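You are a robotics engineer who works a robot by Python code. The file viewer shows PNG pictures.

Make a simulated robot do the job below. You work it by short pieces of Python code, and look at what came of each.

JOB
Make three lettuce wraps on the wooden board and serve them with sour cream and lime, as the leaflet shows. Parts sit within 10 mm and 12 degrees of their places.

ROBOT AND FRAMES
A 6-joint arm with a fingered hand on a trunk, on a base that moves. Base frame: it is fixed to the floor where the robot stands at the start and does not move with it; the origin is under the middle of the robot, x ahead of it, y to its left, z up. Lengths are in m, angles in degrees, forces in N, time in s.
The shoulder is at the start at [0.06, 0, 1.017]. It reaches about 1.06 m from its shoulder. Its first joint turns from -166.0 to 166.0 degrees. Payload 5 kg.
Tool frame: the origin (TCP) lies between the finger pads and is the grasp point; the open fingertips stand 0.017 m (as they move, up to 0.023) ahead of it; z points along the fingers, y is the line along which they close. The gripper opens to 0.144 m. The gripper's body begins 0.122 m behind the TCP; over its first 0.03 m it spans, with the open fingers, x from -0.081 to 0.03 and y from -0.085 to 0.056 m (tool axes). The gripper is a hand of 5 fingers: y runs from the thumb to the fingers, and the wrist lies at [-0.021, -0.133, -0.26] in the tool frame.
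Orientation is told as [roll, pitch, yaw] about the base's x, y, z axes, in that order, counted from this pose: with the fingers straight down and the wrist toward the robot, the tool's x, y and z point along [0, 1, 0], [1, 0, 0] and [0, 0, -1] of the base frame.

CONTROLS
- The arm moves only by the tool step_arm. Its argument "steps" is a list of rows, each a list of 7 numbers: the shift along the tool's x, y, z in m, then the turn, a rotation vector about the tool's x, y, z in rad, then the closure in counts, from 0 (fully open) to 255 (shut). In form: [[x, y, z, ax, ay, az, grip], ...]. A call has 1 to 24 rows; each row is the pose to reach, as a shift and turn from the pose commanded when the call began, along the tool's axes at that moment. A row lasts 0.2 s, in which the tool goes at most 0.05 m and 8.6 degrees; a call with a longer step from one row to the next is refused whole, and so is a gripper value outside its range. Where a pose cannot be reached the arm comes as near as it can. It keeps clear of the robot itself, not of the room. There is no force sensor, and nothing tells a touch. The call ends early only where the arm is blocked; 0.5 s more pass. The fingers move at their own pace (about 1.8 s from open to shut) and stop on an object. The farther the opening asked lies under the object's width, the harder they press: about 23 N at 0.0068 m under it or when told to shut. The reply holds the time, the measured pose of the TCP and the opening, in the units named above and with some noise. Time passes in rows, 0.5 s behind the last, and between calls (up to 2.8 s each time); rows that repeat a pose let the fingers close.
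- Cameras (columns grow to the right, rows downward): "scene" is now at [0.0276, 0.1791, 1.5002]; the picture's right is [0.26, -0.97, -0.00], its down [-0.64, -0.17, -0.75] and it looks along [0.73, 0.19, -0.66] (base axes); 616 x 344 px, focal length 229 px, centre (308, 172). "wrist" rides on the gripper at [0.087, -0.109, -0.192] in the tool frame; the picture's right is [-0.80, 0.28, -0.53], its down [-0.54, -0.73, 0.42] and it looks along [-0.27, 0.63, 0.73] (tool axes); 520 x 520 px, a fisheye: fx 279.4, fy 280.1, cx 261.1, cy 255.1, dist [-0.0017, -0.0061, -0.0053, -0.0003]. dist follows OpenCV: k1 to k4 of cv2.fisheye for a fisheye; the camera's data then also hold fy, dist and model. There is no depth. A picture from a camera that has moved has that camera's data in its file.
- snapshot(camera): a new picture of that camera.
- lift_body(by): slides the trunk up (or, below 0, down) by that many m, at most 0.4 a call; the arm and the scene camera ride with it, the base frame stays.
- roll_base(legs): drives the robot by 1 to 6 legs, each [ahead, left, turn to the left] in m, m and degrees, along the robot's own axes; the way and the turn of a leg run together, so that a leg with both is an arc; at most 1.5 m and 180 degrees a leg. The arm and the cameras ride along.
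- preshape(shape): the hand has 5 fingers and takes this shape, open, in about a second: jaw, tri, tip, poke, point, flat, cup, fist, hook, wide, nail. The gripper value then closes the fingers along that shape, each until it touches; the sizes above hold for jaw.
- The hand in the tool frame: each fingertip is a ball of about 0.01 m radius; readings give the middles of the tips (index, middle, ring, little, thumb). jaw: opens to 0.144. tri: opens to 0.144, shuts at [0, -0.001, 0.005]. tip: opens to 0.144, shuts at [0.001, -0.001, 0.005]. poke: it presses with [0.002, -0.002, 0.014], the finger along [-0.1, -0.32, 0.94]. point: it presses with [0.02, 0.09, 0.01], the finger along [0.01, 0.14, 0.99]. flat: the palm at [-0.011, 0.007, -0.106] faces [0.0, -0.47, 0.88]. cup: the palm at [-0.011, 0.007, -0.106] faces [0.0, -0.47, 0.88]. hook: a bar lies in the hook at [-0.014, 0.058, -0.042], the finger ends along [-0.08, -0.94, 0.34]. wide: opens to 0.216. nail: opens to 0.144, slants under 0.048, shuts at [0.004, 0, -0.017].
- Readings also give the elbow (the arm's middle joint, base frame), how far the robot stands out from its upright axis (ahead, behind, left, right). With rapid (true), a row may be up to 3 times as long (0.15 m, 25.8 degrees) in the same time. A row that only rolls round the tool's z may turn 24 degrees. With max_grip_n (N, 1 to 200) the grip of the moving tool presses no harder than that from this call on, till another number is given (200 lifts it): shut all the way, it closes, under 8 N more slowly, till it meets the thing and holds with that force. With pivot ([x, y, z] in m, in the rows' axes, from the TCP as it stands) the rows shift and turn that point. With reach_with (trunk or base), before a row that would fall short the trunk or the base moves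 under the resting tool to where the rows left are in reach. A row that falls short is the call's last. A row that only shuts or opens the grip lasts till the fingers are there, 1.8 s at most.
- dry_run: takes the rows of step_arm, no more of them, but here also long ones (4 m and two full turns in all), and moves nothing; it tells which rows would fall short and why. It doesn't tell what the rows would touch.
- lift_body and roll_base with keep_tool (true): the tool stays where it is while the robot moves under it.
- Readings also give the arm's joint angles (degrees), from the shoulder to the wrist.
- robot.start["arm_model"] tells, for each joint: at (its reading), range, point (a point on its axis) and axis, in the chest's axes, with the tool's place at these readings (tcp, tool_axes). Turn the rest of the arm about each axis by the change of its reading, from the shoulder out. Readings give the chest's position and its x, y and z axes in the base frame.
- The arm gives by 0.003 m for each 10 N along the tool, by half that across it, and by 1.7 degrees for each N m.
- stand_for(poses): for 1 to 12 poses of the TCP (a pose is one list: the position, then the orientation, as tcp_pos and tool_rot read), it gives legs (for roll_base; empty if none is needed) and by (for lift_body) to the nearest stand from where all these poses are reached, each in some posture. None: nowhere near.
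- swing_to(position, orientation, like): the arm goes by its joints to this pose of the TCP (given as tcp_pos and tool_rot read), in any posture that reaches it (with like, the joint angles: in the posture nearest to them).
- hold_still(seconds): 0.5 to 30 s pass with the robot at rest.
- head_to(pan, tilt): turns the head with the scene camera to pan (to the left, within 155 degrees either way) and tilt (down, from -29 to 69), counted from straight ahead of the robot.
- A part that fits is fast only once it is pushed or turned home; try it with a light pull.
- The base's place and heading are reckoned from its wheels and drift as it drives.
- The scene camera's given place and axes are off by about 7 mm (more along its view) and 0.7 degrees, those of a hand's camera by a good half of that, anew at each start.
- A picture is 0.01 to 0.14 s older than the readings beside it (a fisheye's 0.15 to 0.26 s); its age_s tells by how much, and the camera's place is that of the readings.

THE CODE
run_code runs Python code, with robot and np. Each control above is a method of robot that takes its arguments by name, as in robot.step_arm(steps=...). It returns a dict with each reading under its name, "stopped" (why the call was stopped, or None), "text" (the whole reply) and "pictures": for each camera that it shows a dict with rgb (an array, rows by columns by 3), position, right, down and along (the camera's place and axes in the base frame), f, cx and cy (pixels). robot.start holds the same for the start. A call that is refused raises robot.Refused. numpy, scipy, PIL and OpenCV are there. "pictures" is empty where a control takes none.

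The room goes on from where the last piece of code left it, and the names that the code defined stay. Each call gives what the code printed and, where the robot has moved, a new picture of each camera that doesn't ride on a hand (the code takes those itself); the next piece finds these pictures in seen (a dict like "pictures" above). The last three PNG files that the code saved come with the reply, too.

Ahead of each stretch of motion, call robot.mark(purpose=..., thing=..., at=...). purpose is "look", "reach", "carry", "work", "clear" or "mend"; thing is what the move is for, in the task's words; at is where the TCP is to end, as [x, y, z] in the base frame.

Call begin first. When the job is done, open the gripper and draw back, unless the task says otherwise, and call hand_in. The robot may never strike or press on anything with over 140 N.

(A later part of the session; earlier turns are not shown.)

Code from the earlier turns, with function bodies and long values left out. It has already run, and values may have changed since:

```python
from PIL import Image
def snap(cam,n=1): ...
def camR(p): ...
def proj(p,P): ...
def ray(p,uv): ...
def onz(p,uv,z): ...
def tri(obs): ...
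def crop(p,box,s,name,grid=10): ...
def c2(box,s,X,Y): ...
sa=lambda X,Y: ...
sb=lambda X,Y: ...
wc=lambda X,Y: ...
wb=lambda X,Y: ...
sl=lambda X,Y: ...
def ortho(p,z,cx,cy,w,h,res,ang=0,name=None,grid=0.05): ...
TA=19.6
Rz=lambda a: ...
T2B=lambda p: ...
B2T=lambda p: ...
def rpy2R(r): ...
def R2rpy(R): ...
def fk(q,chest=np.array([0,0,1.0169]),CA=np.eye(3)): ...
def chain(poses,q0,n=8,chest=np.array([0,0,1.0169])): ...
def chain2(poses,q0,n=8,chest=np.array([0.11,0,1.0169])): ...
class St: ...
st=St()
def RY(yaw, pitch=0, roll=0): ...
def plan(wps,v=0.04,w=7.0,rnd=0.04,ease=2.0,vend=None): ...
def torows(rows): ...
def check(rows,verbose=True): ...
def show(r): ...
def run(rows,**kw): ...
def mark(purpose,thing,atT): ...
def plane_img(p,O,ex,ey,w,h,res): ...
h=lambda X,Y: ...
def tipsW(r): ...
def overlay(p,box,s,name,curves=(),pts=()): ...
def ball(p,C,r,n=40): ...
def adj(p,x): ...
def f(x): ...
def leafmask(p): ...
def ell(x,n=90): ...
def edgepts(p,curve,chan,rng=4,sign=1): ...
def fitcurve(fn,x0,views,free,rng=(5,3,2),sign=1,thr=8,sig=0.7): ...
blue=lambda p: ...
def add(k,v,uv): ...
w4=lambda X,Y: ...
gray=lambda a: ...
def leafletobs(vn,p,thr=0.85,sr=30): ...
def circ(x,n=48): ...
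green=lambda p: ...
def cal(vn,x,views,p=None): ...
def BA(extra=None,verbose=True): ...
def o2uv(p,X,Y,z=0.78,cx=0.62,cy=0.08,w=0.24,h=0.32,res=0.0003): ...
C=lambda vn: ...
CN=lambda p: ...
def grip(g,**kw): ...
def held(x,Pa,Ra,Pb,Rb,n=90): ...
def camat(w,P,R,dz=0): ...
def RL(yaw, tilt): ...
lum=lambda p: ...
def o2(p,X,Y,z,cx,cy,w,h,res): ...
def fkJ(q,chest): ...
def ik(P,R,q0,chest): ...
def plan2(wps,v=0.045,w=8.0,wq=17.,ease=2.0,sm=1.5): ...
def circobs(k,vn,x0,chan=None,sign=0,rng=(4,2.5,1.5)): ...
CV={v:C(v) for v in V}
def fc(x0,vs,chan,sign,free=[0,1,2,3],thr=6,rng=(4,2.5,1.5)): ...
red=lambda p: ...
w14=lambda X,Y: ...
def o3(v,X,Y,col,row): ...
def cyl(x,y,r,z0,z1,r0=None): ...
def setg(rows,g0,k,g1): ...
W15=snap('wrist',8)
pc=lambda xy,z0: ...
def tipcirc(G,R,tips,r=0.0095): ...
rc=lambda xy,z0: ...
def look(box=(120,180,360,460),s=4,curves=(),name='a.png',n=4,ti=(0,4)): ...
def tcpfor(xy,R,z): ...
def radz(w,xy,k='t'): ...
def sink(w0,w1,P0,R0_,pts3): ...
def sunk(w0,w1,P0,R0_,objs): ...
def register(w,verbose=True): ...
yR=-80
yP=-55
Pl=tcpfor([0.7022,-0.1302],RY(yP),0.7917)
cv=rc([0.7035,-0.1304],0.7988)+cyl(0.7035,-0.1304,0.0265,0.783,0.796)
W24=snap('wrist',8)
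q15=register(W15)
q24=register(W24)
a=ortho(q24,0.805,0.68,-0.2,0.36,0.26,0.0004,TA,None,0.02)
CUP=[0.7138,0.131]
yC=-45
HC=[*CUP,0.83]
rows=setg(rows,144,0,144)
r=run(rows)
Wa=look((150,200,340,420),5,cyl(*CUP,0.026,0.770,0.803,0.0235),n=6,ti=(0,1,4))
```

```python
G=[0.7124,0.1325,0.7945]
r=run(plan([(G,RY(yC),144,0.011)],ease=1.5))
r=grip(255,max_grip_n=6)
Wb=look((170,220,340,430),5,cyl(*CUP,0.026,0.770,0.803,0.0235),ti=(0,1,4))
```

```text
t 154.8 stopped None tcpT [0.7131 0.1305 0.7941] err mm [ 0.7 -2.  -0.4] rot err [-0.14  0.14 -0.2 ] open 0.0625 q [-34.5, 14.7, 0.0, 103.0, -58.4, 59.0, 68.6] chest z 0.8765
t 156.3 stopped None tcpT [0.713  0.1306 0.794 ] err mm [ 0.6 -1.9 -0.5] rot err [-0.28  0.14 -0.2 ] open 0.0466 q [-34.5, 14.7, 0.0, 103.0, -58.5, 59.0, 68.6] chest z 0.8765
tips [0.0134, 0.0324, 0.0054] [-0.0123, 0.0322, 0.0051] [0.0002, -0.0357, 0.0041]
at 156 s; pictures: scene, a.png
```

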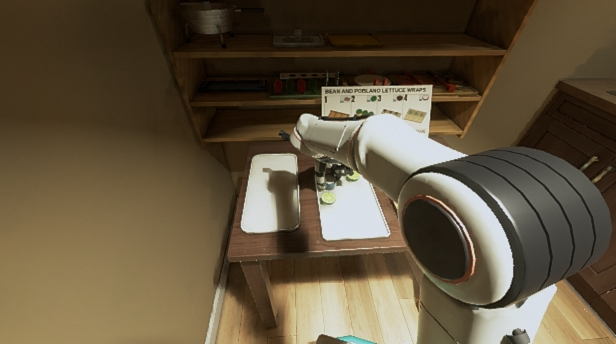

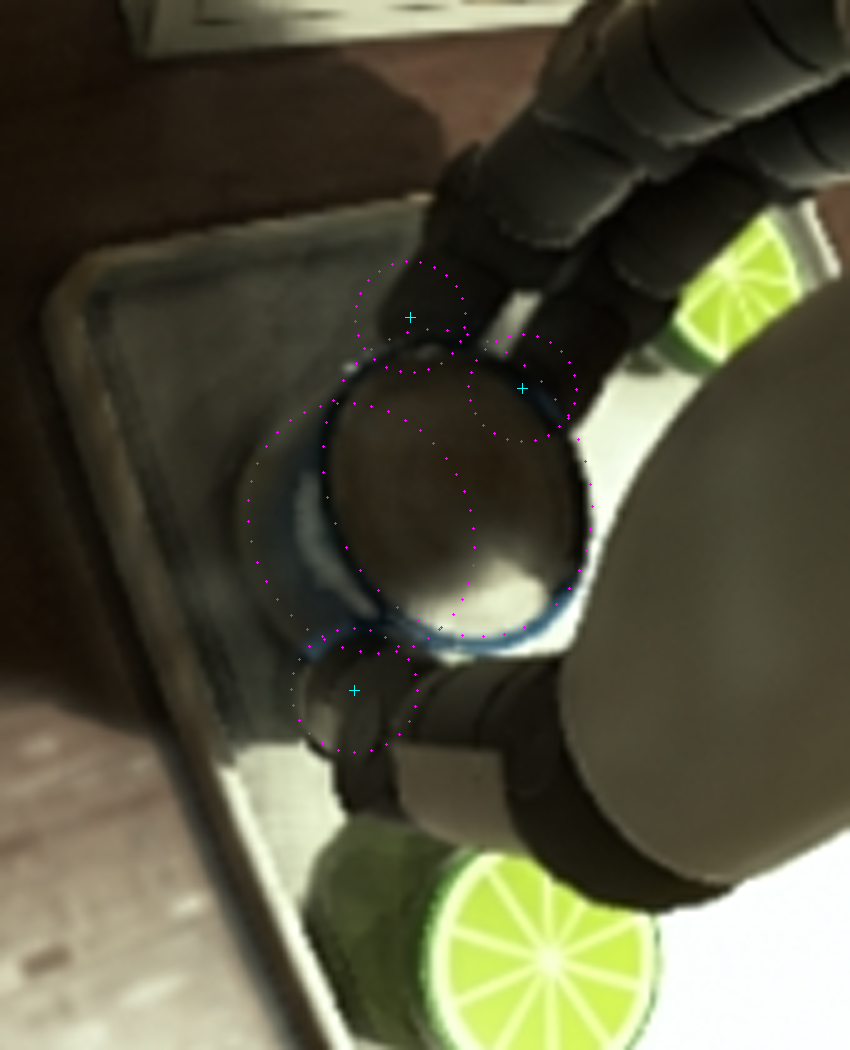

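```python
HOLE={k:st.X['h'+k][:2].copy() for k in 'LCR'};print(HOLE)
Pl=[HOLE['C'][0]-0.0005,HOLE['C'][1]+0.0008,0.82]
rows=plan2([([G[0],G[1],0.822],RY(yC),255,0.011),([0.69,0.09,0.862],RY(yC),255,0.026),([0.60,-0.10,0.862],RY(yC),255),([0.58,-0.215,0.852],RY(yC),255),(Pl,RY(yC),255,0.018)],v=0.034,ease=2.6);check(rows)
mark('carry','sour cream cup',Pl[:2]+[0.80]);r=run(rows);print(r['fingertips'])
W25=snap('wrist',8);S25=snap('scene',4)
p=camat(W25,st.P,st.R);CV['t']=p
x,m,n=fc([*HOLE['C'],0.7828,0.0285],['t'],lum,1,[0,1],thr=3,rng=(4,2,1.5));print('hole',x,m,n)
x2,m,n=fc([Pl[0],Pl[1],0.82+0.0095,0.026],['t'],lum,0,[0,1,3],thr=3,rng=(3,2,1.5));print('cup rim',x2,m,n)
st.gamma=0.7
overlay(p,(170,240,340,410),6,'a.png',[circ(x)]+cyl(Pl[0],Pl[1],0.026,0.7965,0.8295,0.0235))
```

```text
{'L': array([ 0.57841038, -0.13078712]), 'C': array([ 0.57799501, -0.23672021]), 'R': array([ 0.57724876, -0.34279683])}
20 rows; max err 0.0001 max dq [5. 3. 0. 3. 4. 3. 6.] min|q6| 32 end [ 14.   1.   0. 116. -23.  32.  14.]
t 160.7 stopped None tcpT [ 0.576  -0.2373  0.8187] err mm [-1.5 -1.3 -1.3] rot err [-0.07  0.07 -0.1 ] open 0.0462 q [14.1, 0.9, 0.0, 116.1, -23.2, 31.7, 14.5] chest z 0.8776
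[[0.0123, 0.0319, 0.0059], [-0.0123, 0.0322, 0.0051], [-0.0367, -0.0051, -0.093], [-0.0523, -0.0075, -0.1], [0.0013, -0.0362, 0.0037]]
hole [ 0.5757 -0.2339  0.7828  0.0285] 0.39 30
cup rim [ 0.5766 -0.2346  0.8295  0.0265] 0.21 47
at 161 s; pictures: scene, a.png
```

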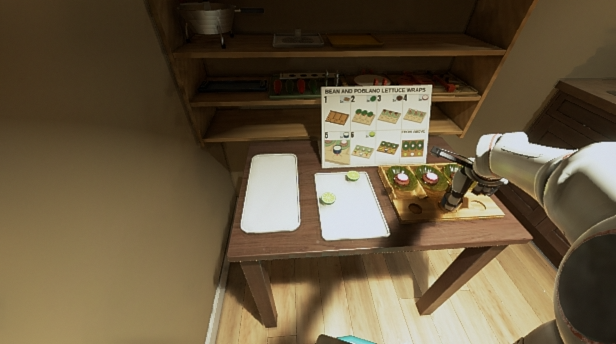

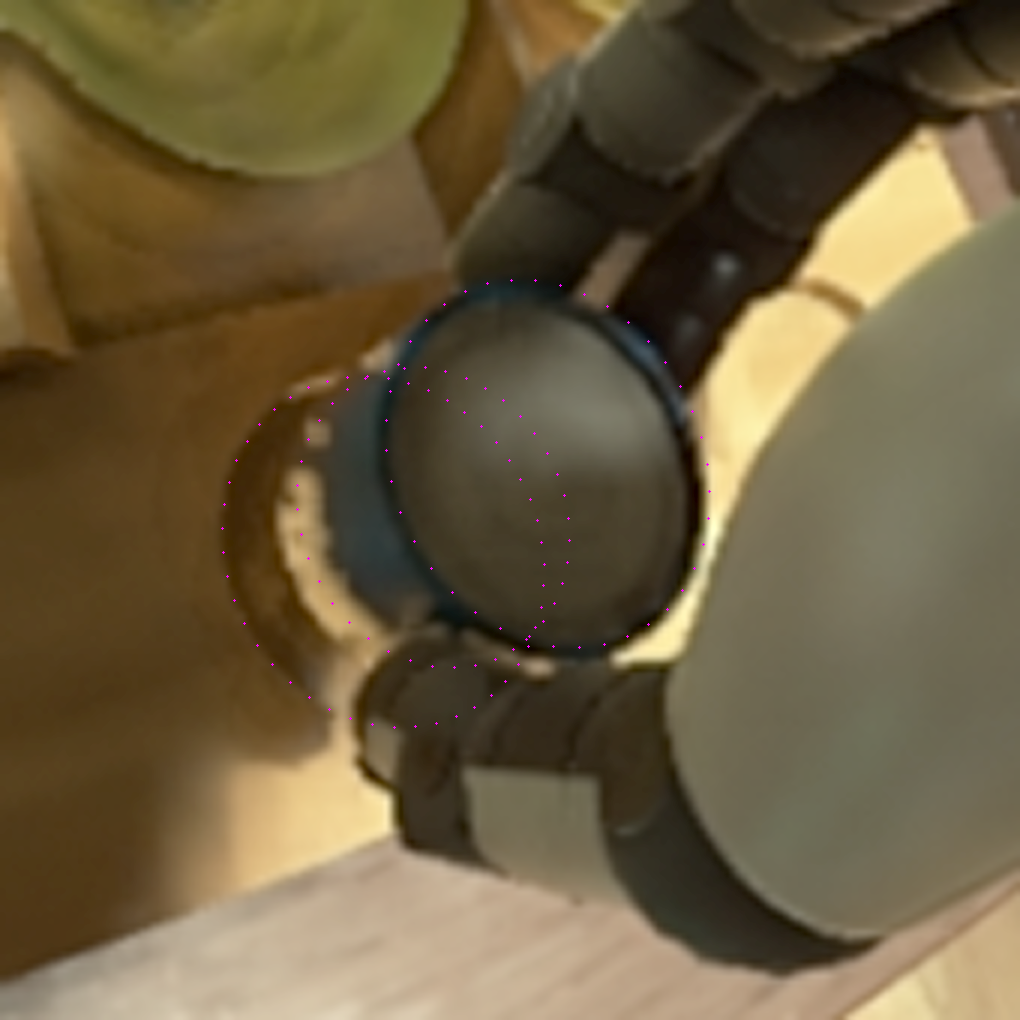

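```python
Pl=[Pl[0]-0.0006,Pl[1]+0.0004,0.7995]
mark('carry','sour cream cup',Pl)
r=run(plan([([Pl[0],Pl[1],0.807],RY(yC),255,0.008),(Pl,RY(yC),255,0.004)],ease=1.5));print(r['fingertips'])
cv=[circ([*HOLE['C'],0.7828,0.0285])]+cyl(*HOLE['C'],0.026,0.775,0.808,0.0235)
Wa=look((170,240,340,410),6,cv,n=6,ti=(0,1,4))
mark('clear','sour cream cup',[Pl[0],Pl[1],0.84])
r=grip(150)
Wb=look((170,240,340,410),6,cv,'b.png',n=6,ti=(0,1,4))
```

```text
t 162.2 stopped None tcpT [ 0.5757 -0.238   0.7985] err mm [-1.2 -2.5 -1. ] rot err [-0.21  0.07 -0.1 ] open 0.0457 q [14.1, 2.0, 0.0, 117.8, -24.1, 28.5, 17.2] chest z 0.8777
[[0.0126, 0.0312, 0.0052], [-0.0123, 0.0322, 0.0051], [-0.0367, -0.0051, -0.093], [-0.0523, -0.0075, -0.1], [0.0013, -0.0362, 0.0037]]
t 163.9 stopped None tcpT [ 0.5757 -0.2364  0.7985] err mm [-1.2 -0.9 -1. ] rot err [-0.14  0.14 -0.1 ] open 0.0574 q [14.1, 2.0, 0.0, 117.8, -24.1, 28.5, 17.2] chest z 0.8776
tips [0.0123, 0.0398, 0.0056] [-0.0121, 0.0381, 0.0055] [-0.0004, -0.0408, 0.0043]
at 164 s; pictures: scene, a.png, b.png
```

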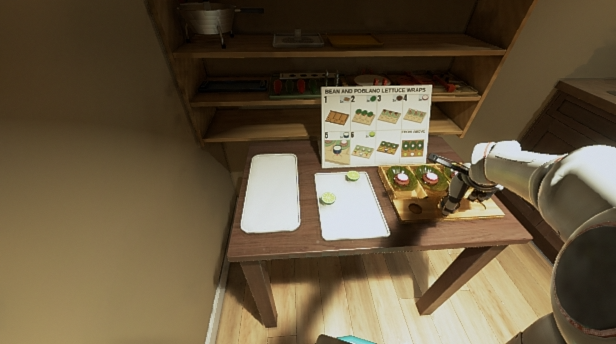

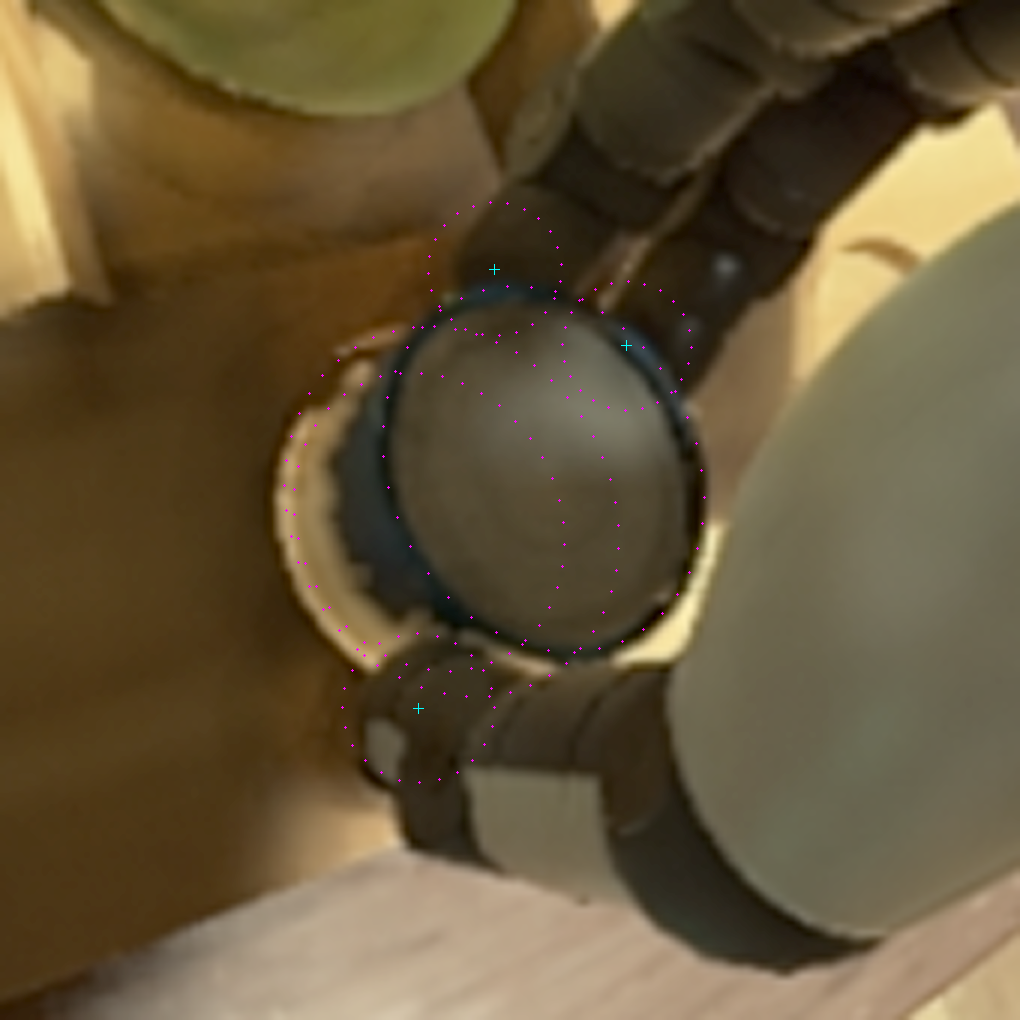

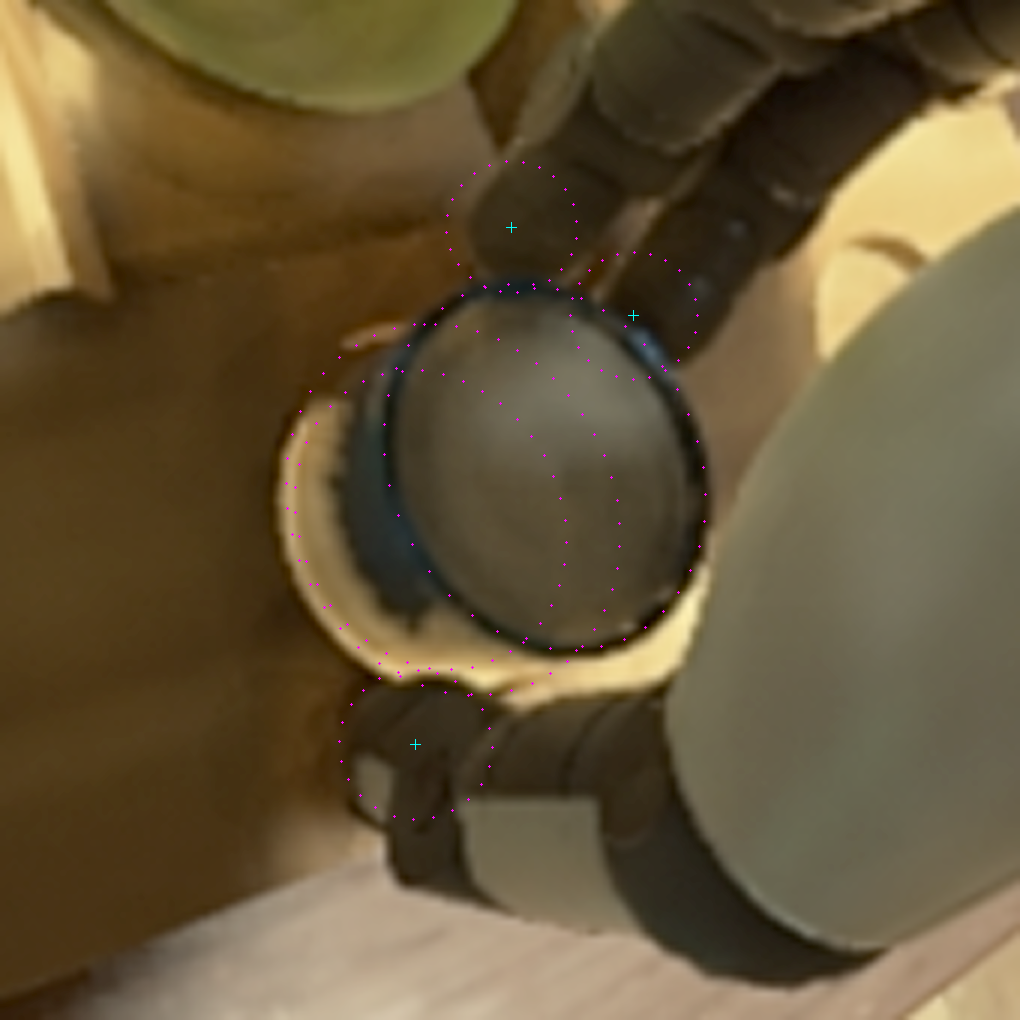

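```python
st.filled=('hC',)
LIM={2:[0.7385,0.0372],1:[0.6350,0.1438]};yL=-48
HL=[*LIM[2],0.82]
rows=plan2([([Pl[0],Pl[1],0.838],RY(yC),150,0.018),([0.60,-0.18,0.865],RY(yC),150,0.035),([0.725,0.015,0.858],RY(yL),150),(HL,RY(yL),150,0.02)],v=0.043,ease=2);check(rows)
mark('reach','lime half 1',[*LIM[2],0.792]);r=run(rows);print(r['fingertips'])
lc=lambda xy,z0:cyl(xy[0],xy[1],0.024,z0,z0+0.022,0.012)
Wa=look((150,200,340,420),5,lc(LIM[2],0.770),n=6,ti=(0,1,4))
S26=snap('scene',6)
CV['t']=camat(Wa,st.P,st.R)
print(fc([*LIM[2],0.7925,0.0225],['t'],red,-1,[0,1,3],thr=2,rng=(4,2,1.5)))
```

```text
14 rows; max err 0.0001 max dq [6. 3. 0. 4. 5. 4. 7.] min|q6| 28 end [-24.  15.   0.  98. -54.  57.  59.]
t 167.4 stopped None tcpT [0.7396 0.0369 0.8176] err mm [ 1.1 -0.3 -2.4] rot err [-0.16 -0.28  0.  ] open 0.0574 q [-24.1, 15.2, 0.0, 98.7, -54.6, 56.7, 59.5] chest z 0.877
[[0.0123, 0.0398, 0.0056], [-0.0121, 0.0381, 0.0055], [-0.0352, -0.0097, -0.0787], [-0.0507, -0.011, -0.0882], [-0.0004, -0.0408, 0.0043]]
(array([0.7364, 0.0377, 0.7925, 0.0225]), np.float64(0.12), 48)
at 167 s; pictures: scene, a.png
```

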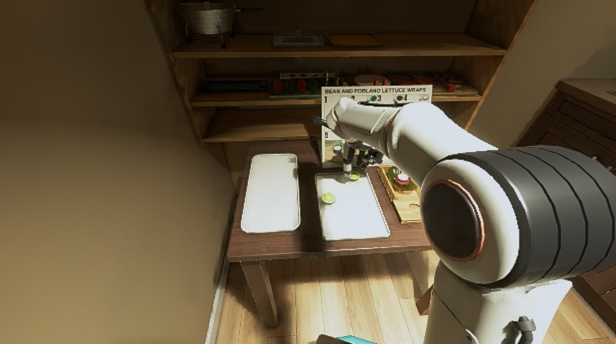

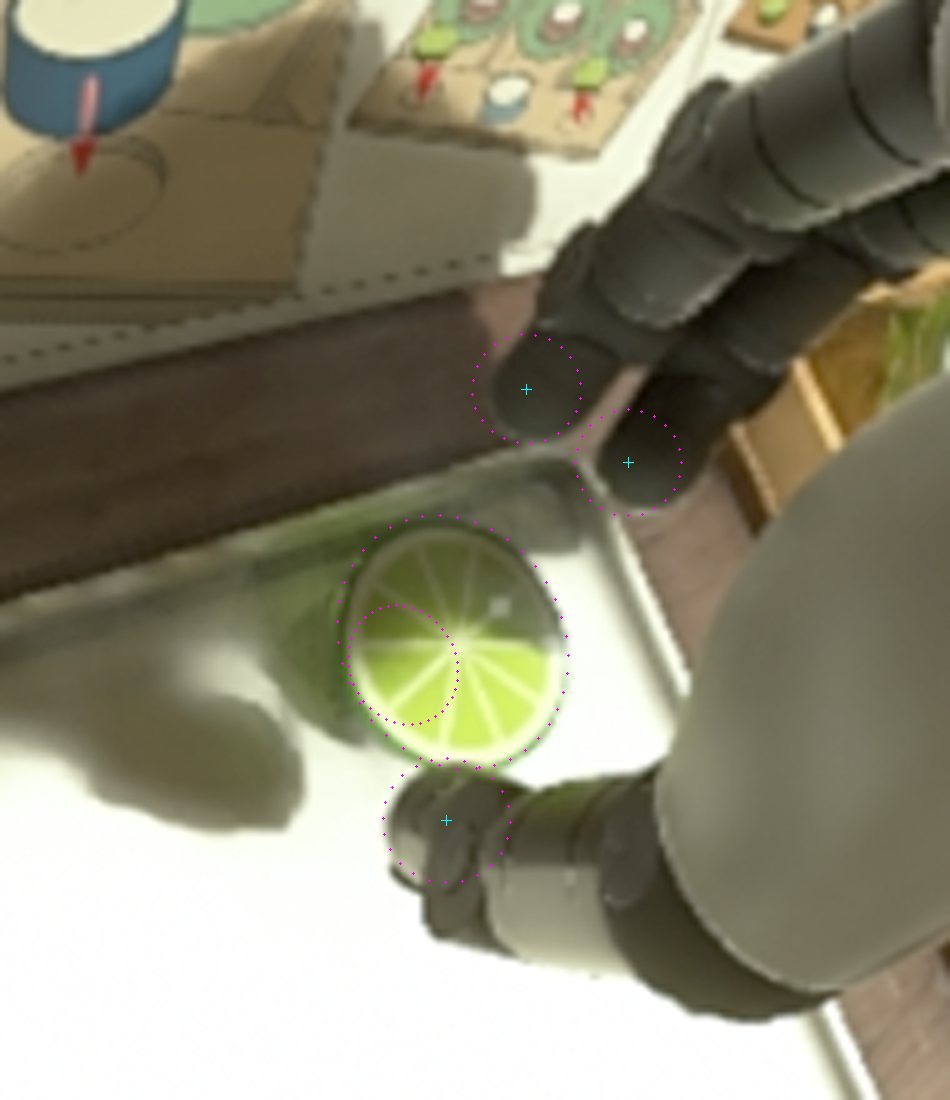

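```python
G=[0.7367,0.0376,0.7918]
r=run(plan([(G,RY(yL),150,0.010)],ease=1.5))
r=grip(255,max_grip_n=4)
Wb=look((170,220,340,430),5,lc(LIM[2],0.770),ti=(0,1,4))
```

```text
t 168.6 stopped None tcpT [0.7374 0.0376 0.7907] err mm [ 0.7  0.  -1.1] rot err [-0.16 -0.28  0.  ] open 0.0574 q [-24.1, 16.4, 0.0, 101.0, -55.9, 53.4, 63.7] chest z 0.8771
t 169.9 stopped None tcpT [0.7372 0.0375 0.7902] err mm [ 0.5 -0.1 -1.6] rot err [-0.16 -0.28  0.  ] open 0.0426 q [-24.1, 16.4, 0.0, 101.1, -55.9, 53.4, 63.8] chest z 0.877
tips [0.012, 0.0301, 0.0049] [-0.0121, 0.0283, 0.0059] [0.0003, -0.0335, 0.004]
at 170 s; pictures: scene, a.png
```

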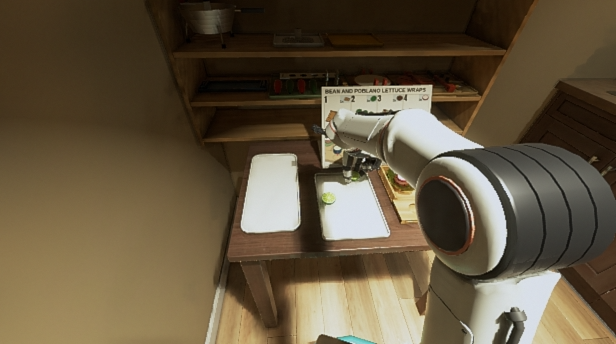

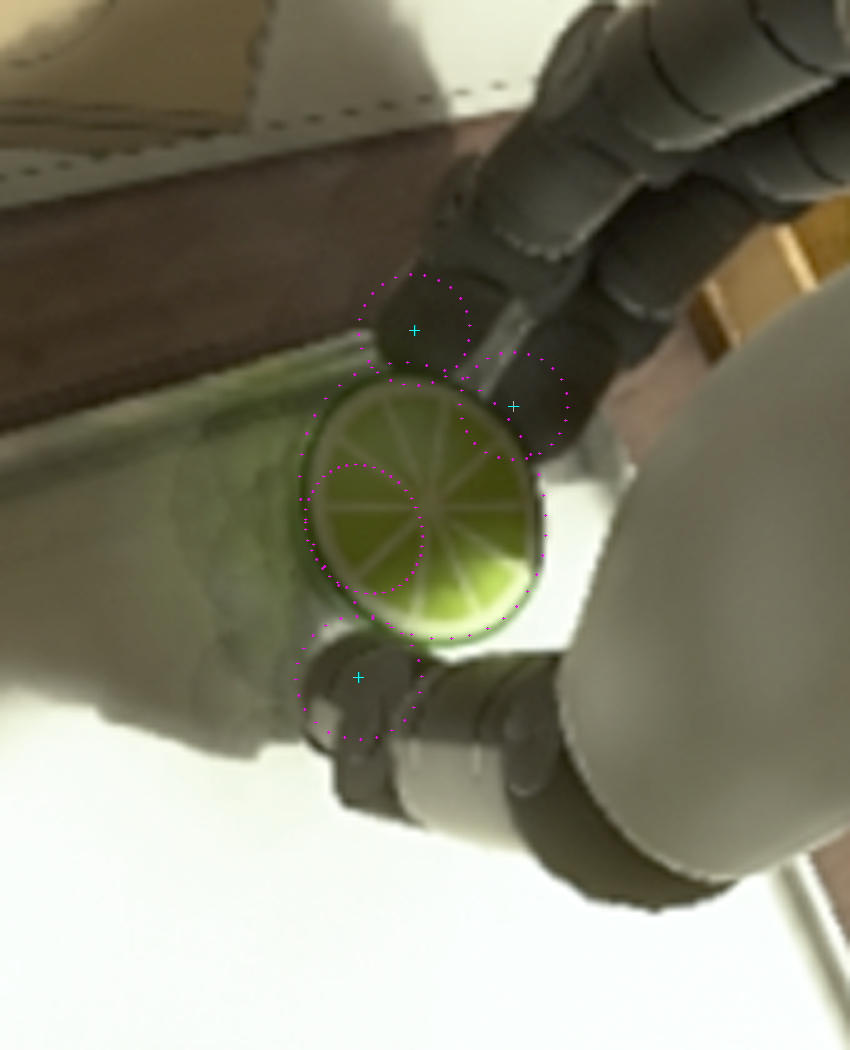

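```python
Pl=[HOLE['R'][0]-0.0005,HOLE['R'][1]+0.0012,0.816]
rows=plan2([([G[0],G[1],0.818],RY(yL),255,0.012),([0.715,-0.005,0.862],RY(yL),255,0.028),([0.585,-0.32,0.864],RY(yL),255),(Pl,RY(yL),255,0.02)],v=0.04,ease=2.3);check(rows)
mark('carry','lime half 1',Pl[:2]+[0.798]);r=run(rows);print(r['fingertips'])
W27=snap('wrist',8);S27=snap('scene',4)
def limecheck(w,k):
    p=camat(w,st.P,st.R);CV['t']=p;T=B2T(st.P)
    x,m,n=fc([*HOLE[k],0.7828+0.001,0.0222],['t'],lum,0,[0,1],thr=2,rng=(4,2,1.5));print('hole',x,m,n)
    x2,m,n=fc([T[0],T[1],T[2]+0.0015,0.0225],['t'],red,-1,[0,1,3],thr=2,rng=(4,2,1.5));print('lime',x2,m,n)
    overlay(p,(100,220,340,440),4,'a.png',[circ(x),circ(x2)]);return x[:2],x2[:2]
hx,lx=limecheck(W27,'R')
```

```text
18 rows; max err 0.0001 max dq [5. 2. 0. 2. 5. 3. 7.] min|q6| 32 end [ 24.  11.   0. 105. -14.  32.   1.]
t 174.2 stopped None tcpT [ 0.575  -0.3441  0.815 ] err mm [-1.8 -2.5 -1. ] rot err [-0.15 -0.13 -0.3 ] open 0.0415 q [23.7, 10.8, 0.0, 105.0, -14.6, 31.5, 1.7] chest z 0.8769
[[0.0131, 0.0292, 0.0053], [-0.0122, 0.0273, 0.0041], [-0.0362, -0.0078, -0.0881], [-0.0528, -0.0093, -0.0965], [0.0007, -0.0333, 0.0036]]
hole [ 0.5784 -0.3404  0.7838  0.0222] 0.57 46
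lime [ 0.5766 -0.3399  0.8175  0.0222] 0.18 48
at 174 s; pictures: scene, a.png
```

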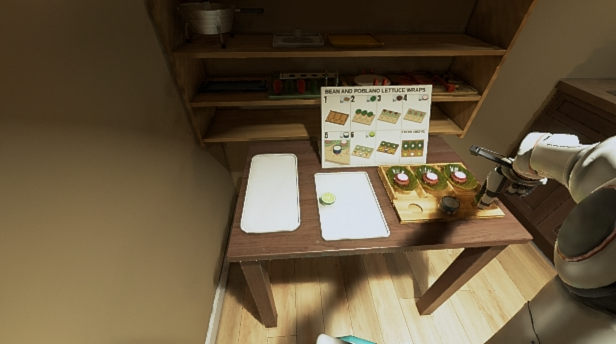

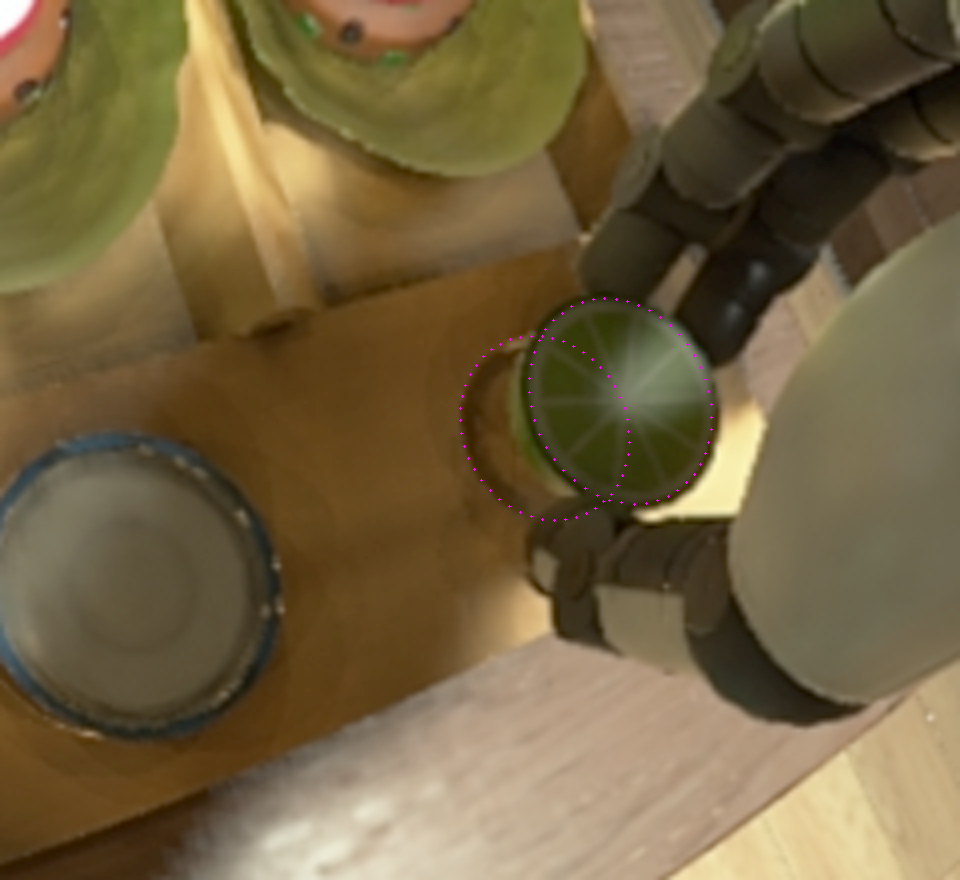

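```python
Pl=[Pl[0]+0.0013,Pl[1]-0.0004,0.7980]
mark('carry','lime half 1',Pl)
r=run(plan([([Pl[0],Pl[1],0.805],RY(yL),255,0.008),(Pl,RY(yL),255,0.004)],ease=1.5));print(r['fingertips'])
cv=[circ([*HOLE['R'],0.7828,0.0222])]+lc(HOLE['R'],0.7755)
Wa=look((170,240,340,410),6,cv,n=4,ti=(0,1,4))
mark('clear','lime half 1',[Pl[0],Pl[1],0.84])
r=grip(152)
Wb=look((170,240,340,410),6,cv,'b.png',n=4,ti=(0,1,4))
```

```text
t 176.1 stopped None tcpT [ 0.5775 -0.3445  0.797 ] err mm [-0.5 -2.5 -1. ] rot err [-0.22 -0.2  -0.3 ] open 0.0409 q [23.5, 12.1, 0.0, 105.9, -14.7, 29.0, 3.2] chest z 0.877
[[0.0131, 0.0292, 0.0053], [-0.0122, 0.0273, 0.0041], [-0.0362, -0.0078, -0.0881], [-0.0528, -0.0093, -0.0965], [-0.001, -0.033, 0.0039]]
t 177.6 stopped None tcpT [ 0.5774 -0.3433  0.7967] err mm [-0.6 -1.3 -1.3] rot err [-0.15 -0.13 -0.3 ] open 0.062 q [23.5, 12.1, 0.0, 105.9, -14.6, 29.0, 3.2] chest z 0.8769
tips [0.0133, 0.039, 0.0058] [-0.0119, 0.0385, 0.0046] [-0.0003, -0.045, 0.0049]
at 178 s; pictures: scene, a.png, b.png
```

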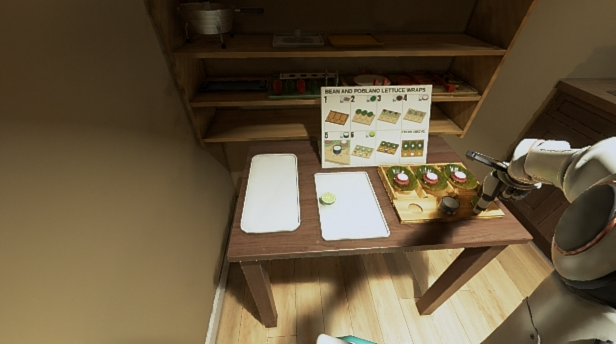

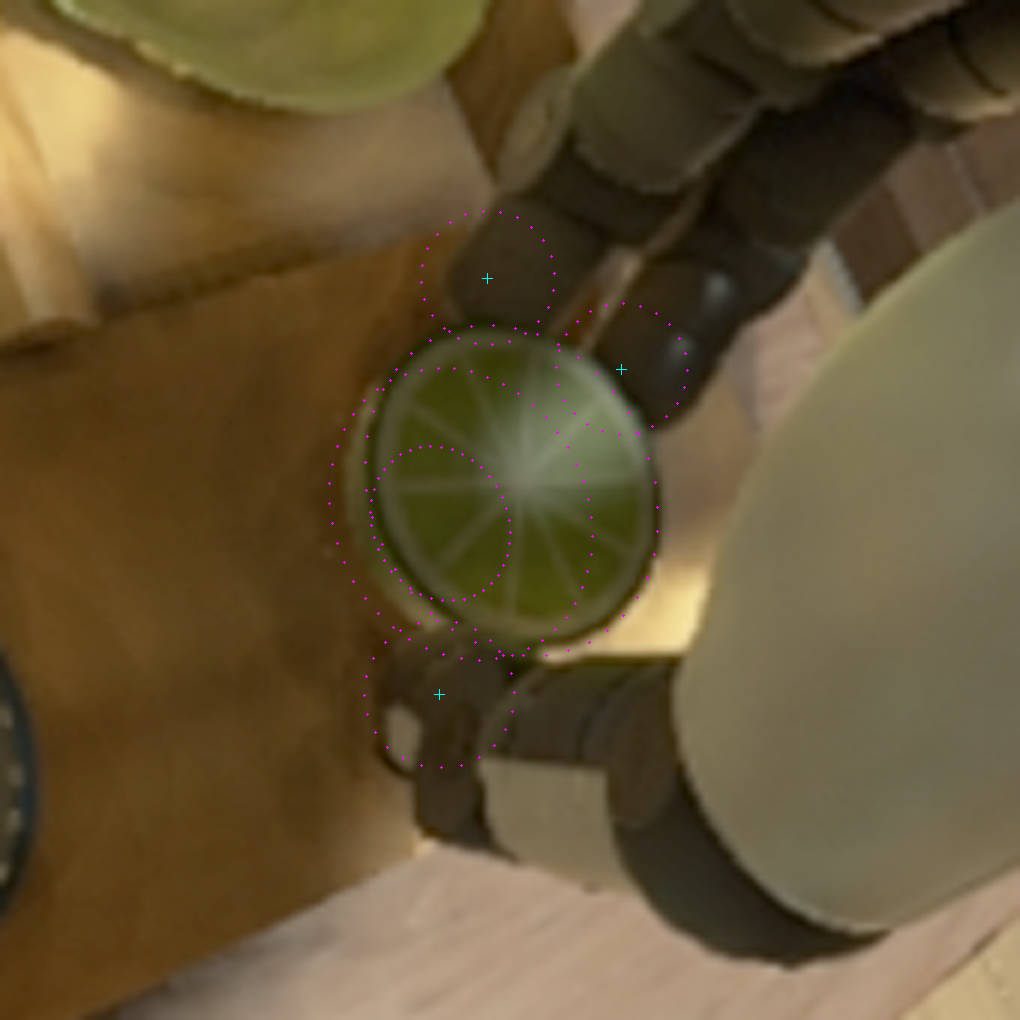

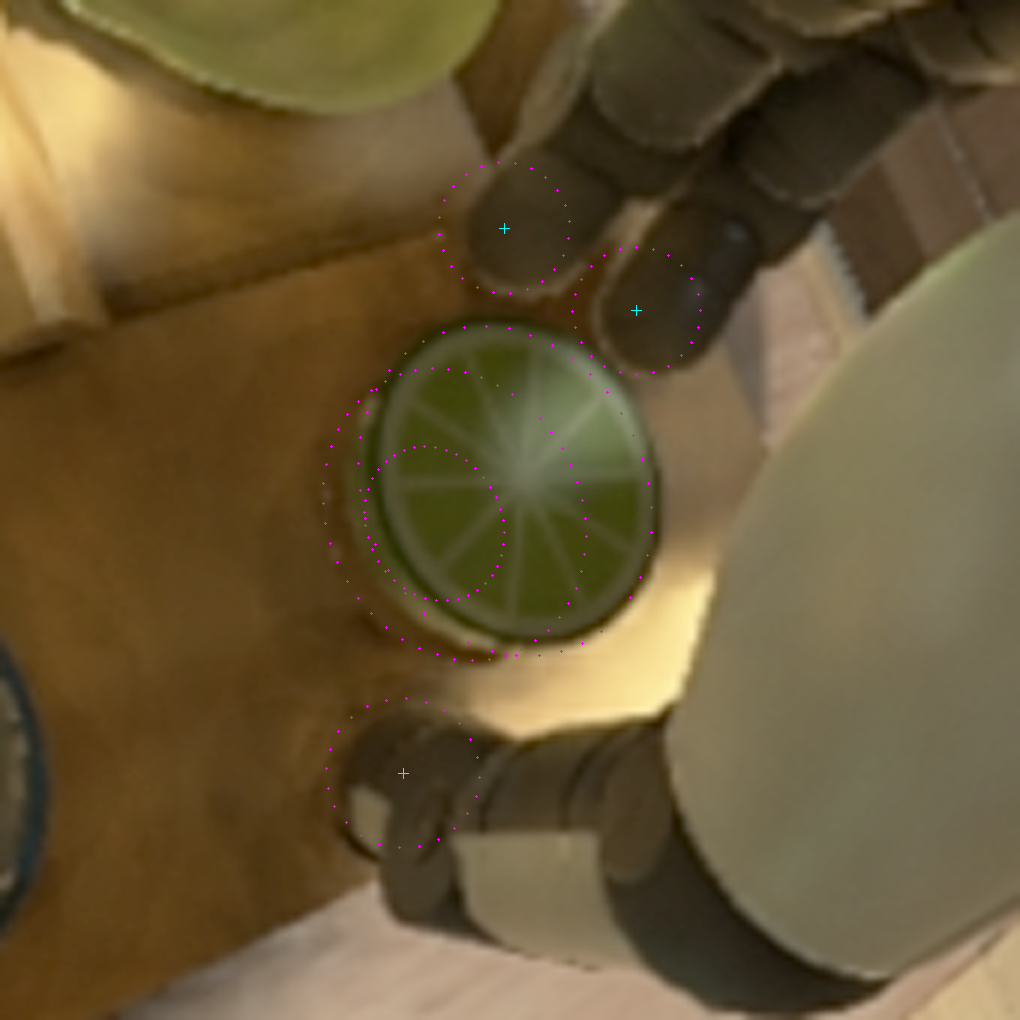

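```python
yL=-36;LIM[1]=[0.6338,0.1447];HL=[*LIM[1],0.82]
rows=plan2([([Pl[0],Pl[1],0.835],RY(-48),152,0.018),([0.585,-0.29,0.865],RY(-48),152,0.035),([0.63,0.115,0.858],RY(yL),152),(HL,RY(yL),152,0.02)],v=0.044,ease=2);check(rows)
mark('reach','lime half 2',[*LIM[1],0.792]);r=run(rows);print(r['fingertips'])
Wa=look((150,200,340,420),5,lc(LIM[1],0.770),n=6,ti=(0,1,4))
CV['t']=camat(Wa,st.P,st.R)
print(fc([*LIM[1],0.7925,0.0225],['t'],red,-1,[0,1,3],thr=2,rng=(4,2,1.5)))
```

```text
18 rows; max err 0.0001 max dq [6. 3. 0. 3. 4. 3. 6.] min|q6| 29 end [-37.  -0.   0. 117. -56.  55.  63.]
t 182.3 stopped None tcpT [0.633  0.1426 0.8173] err mm [-0.8 -2.1 -2.7] rot err [-0.24  0.18 -0.2 ] open 0.0586 q [-36.9, -0.3, 0.0, 117.5, -56.2, 54.9, 63.8] chest z 0.877
[[0.0121, 0.0398, 0.0061], [-0.0119, 0.0385, 0.0046], [-0.035, -0.0103, -0.0775], [-0.0518, -0.0123, -0.088], [0.0004, -0.0404, 0.0042]]
(array([0.6353, 0.1435, 0.7925, 0.0225]), np.float64(0.1), 48)
at 182 s; pictures: scene, a.png
```

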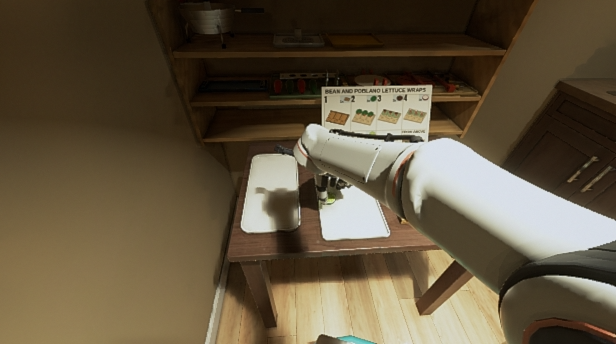

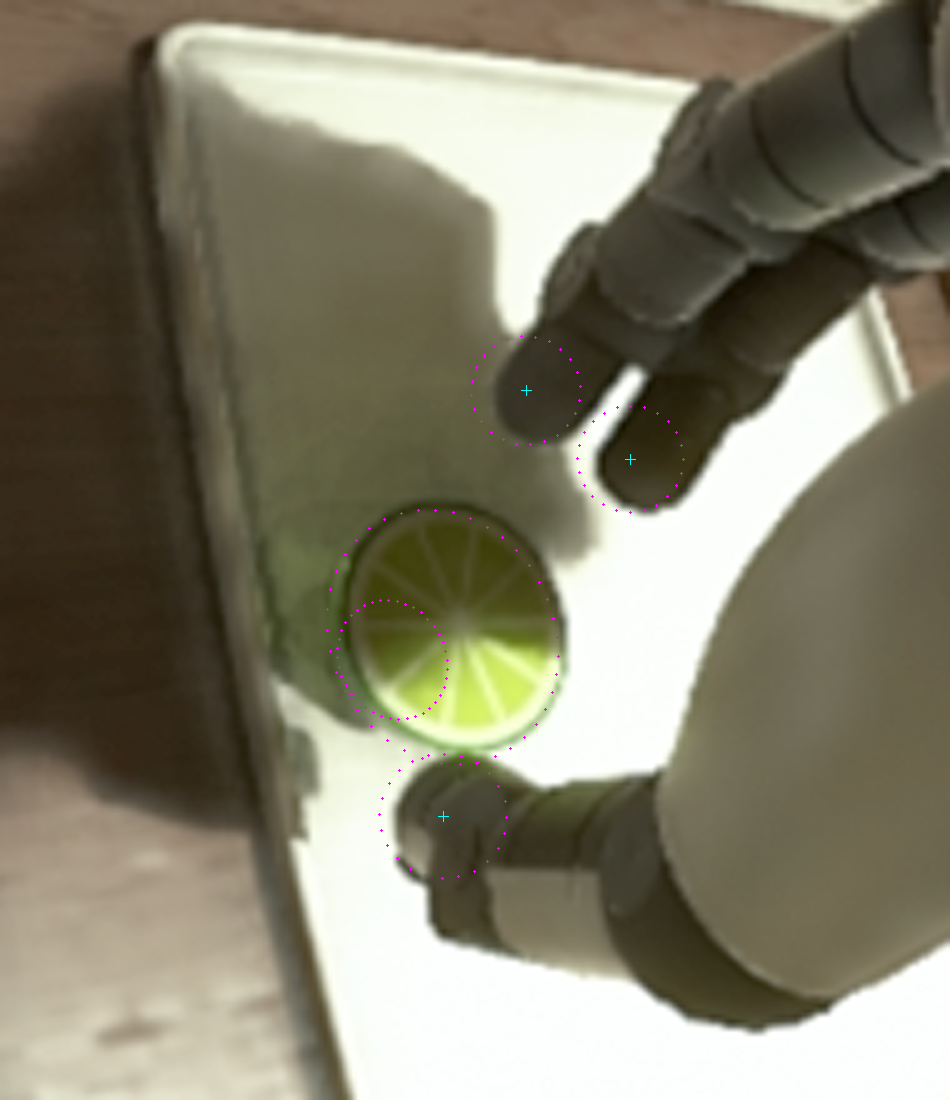

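```python
G=[0.6353,0.1438,0.7922]
r=run(plan([(G,RY(yL),152,0.010)],ease=1.5))
r=grip(255,max_grip_n=4)
Wb=look((170,220,340,430),5,lc([0.6357,0.143],0.770),'b.png',ti=(0,1,4))
if 0.039<r['opening']<0.047:
    yP=-48;Pl=[HOLE['L'][0]-0.0002,HOLE['L'][1]+0.0008,0.816]
    rows=plan2([([G[0],G[1],0.818],RY(yL),255,0.012),([0.625,0.10,0.85],RY(yL-2),255,0.028),([0.583,-0.11,0.85],RY(yP),255),(Pl,RY(yP),255,0.02)],v=0.038,ease=2.3);check(rows)
    mark('carry','lime half 2',Pl[:2]+[0.798]);r=run(rows);print(r['fingertips'])
    W28=snap('wrist',8);S28=snap('scene',4)
    hx,lx=limecheck(W28,'L')
```

```text
t 183.6 stopped None tcpT [0.6348 0.1423 0.792 ] err mm [-0.5 -1.5 -0.2] rot err [-0.24  0.18 -0.2 ] open 0.0586 q [-36.8, 1.8, 0.0, 119.3, -57.8, 51.4, 68.4] chest z 0.8771
t 184.9 stopped None tcpT [0.6348 0.1423 0.7923] err mm [-0.5 -1.5  0.1] rot err [-0.24  0.18 -0.2 ] open 0.0404 q [-36.8, 1.7, 0.0, 119.4, -57.8, 51.4, 68.4] chest z 0.877
tips [0.0125, 0.0278, 0.0058] [-0.0115, 0.0273, 0.0051] [0.0007, -0.0351, 0.0046]
15 rows; max err 0.0002 max dq [5. 2. 0. 1. 2. 3. 3.] min|q6| 38 end [ -0.  -6.   0. 124. -42.  38.  42.]
t 188.5 stopped None tcpT [ 0.5779 -0.1311  0.8143] err mm [-0.3 -1.1 -1.7] rot err [ 0.06 -0.22  0.1 ] open 0.0387 q [-0.1, -6.0, 0.0, 124.1, -41.6, 37.6, 41.4] chest z 0.8765
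[[0.0131, 0.0274, 0.0057], [-0.0127, 0.0261, 0.005], [-0.0345, -0.0083, -0.0866], [-0.0526, -0.01, -0.0953], [0.0004, -0.0354, 0.004]]
hole [ 0.577  -0.1281  0.7838  0.0222] 0.64 42
lime [ 0.5777 -0.127   0.8175  0.022 ] 0.15 48
at 188 s; pictures: scene, b.png, a.png
```

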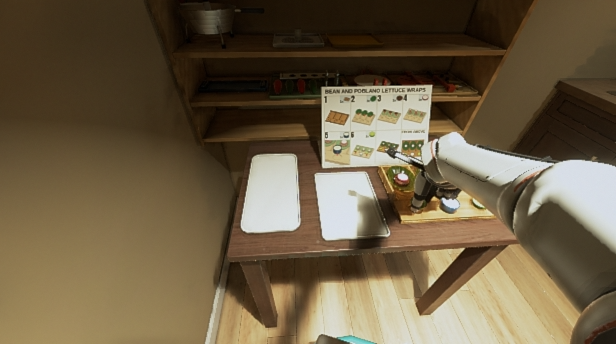

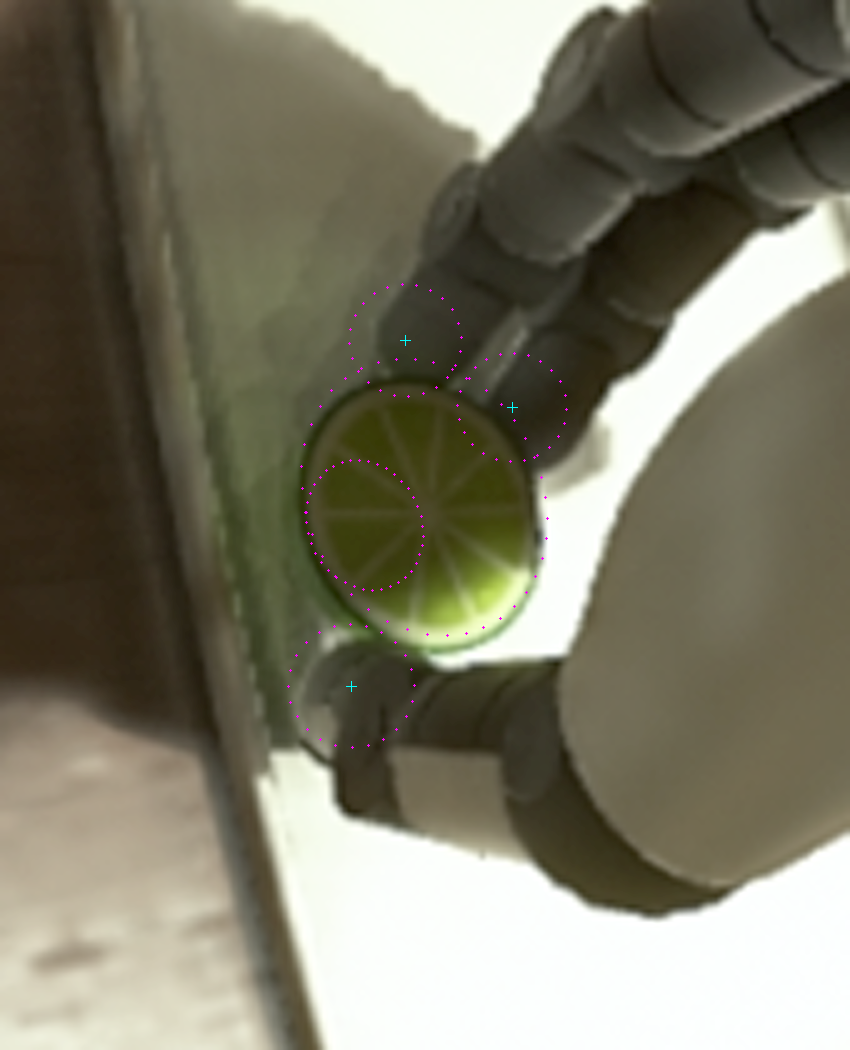

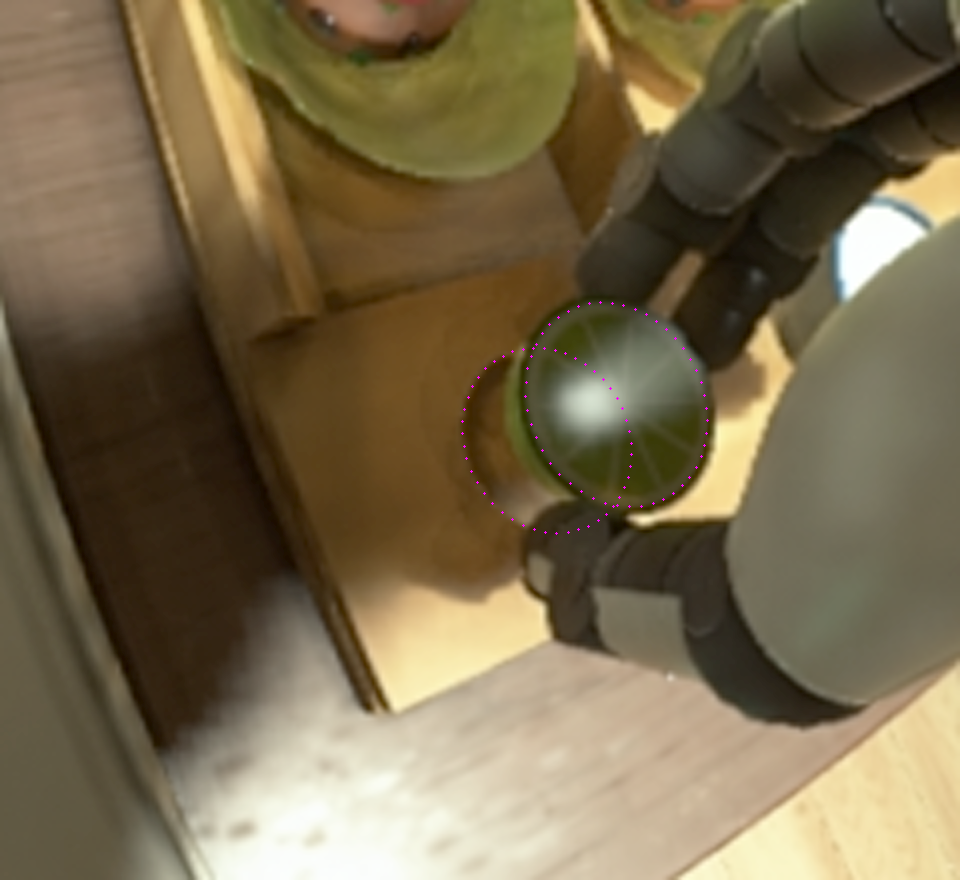

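```python
Pl=[Pl[0]-0.0006,Pl[1]-0.0008,0.7988]
mark('carry','lime half 2',Pl)
r=run(plan([([Pl[0],Pl[1],0.805],RY(yP),255,0.008),(Pl,RY(yP),255,0.004)],ease=1.5));print(r['fingertips'])
cv=[circ([*HOLE['L'],0.7828,0.0222])]+lc(HOLE['L'],0.7755)
mark('clear','lime half 2',[Pl[0],Pl[1],0.84])
r=grip(150)
Wb=look((170,240,340,410),6,cv,'b.png',n=4,ti=(0,1,4))
```

```text
t 189.7 stopped None tcpT [ 0.5782 -0.1329  0.7976] err mm [ 0.6 -2.1 -1.2] rot err [ 0.06 -0.22  0.1 ] open 0.039 q [0.0, -4.8, 0.0, 125.4, -43.2, 35.1, 44.6] chest z 0.8766
[[0.0131, 0.0274, 0.0057], [-0.0127, 0.0261, 0.005], [-0.0345, -0.0083, -0.0866], [-0.0526, -0.01, -0.0953], [0.0004, -0.0354, 0.004]]
t 191.2 stopped None tcpT [ 0.578  -0.1326  0.7972] err mm [ 0.4 -1.8 -1.6] rot err [ 0.13 -0.15  0.1 ] open 0.0619 q [0.0, -4.8, 0.0, 125.4, -43.1, 35.1, 44.6] chest z 0.8765
tips [0.0118, 0.0442, 0.0052] [-0.0118, 0.0388, 0.0057] [0.0, -0.0401, 0.0043]
at 191 s; pictures: scene, b.png
```

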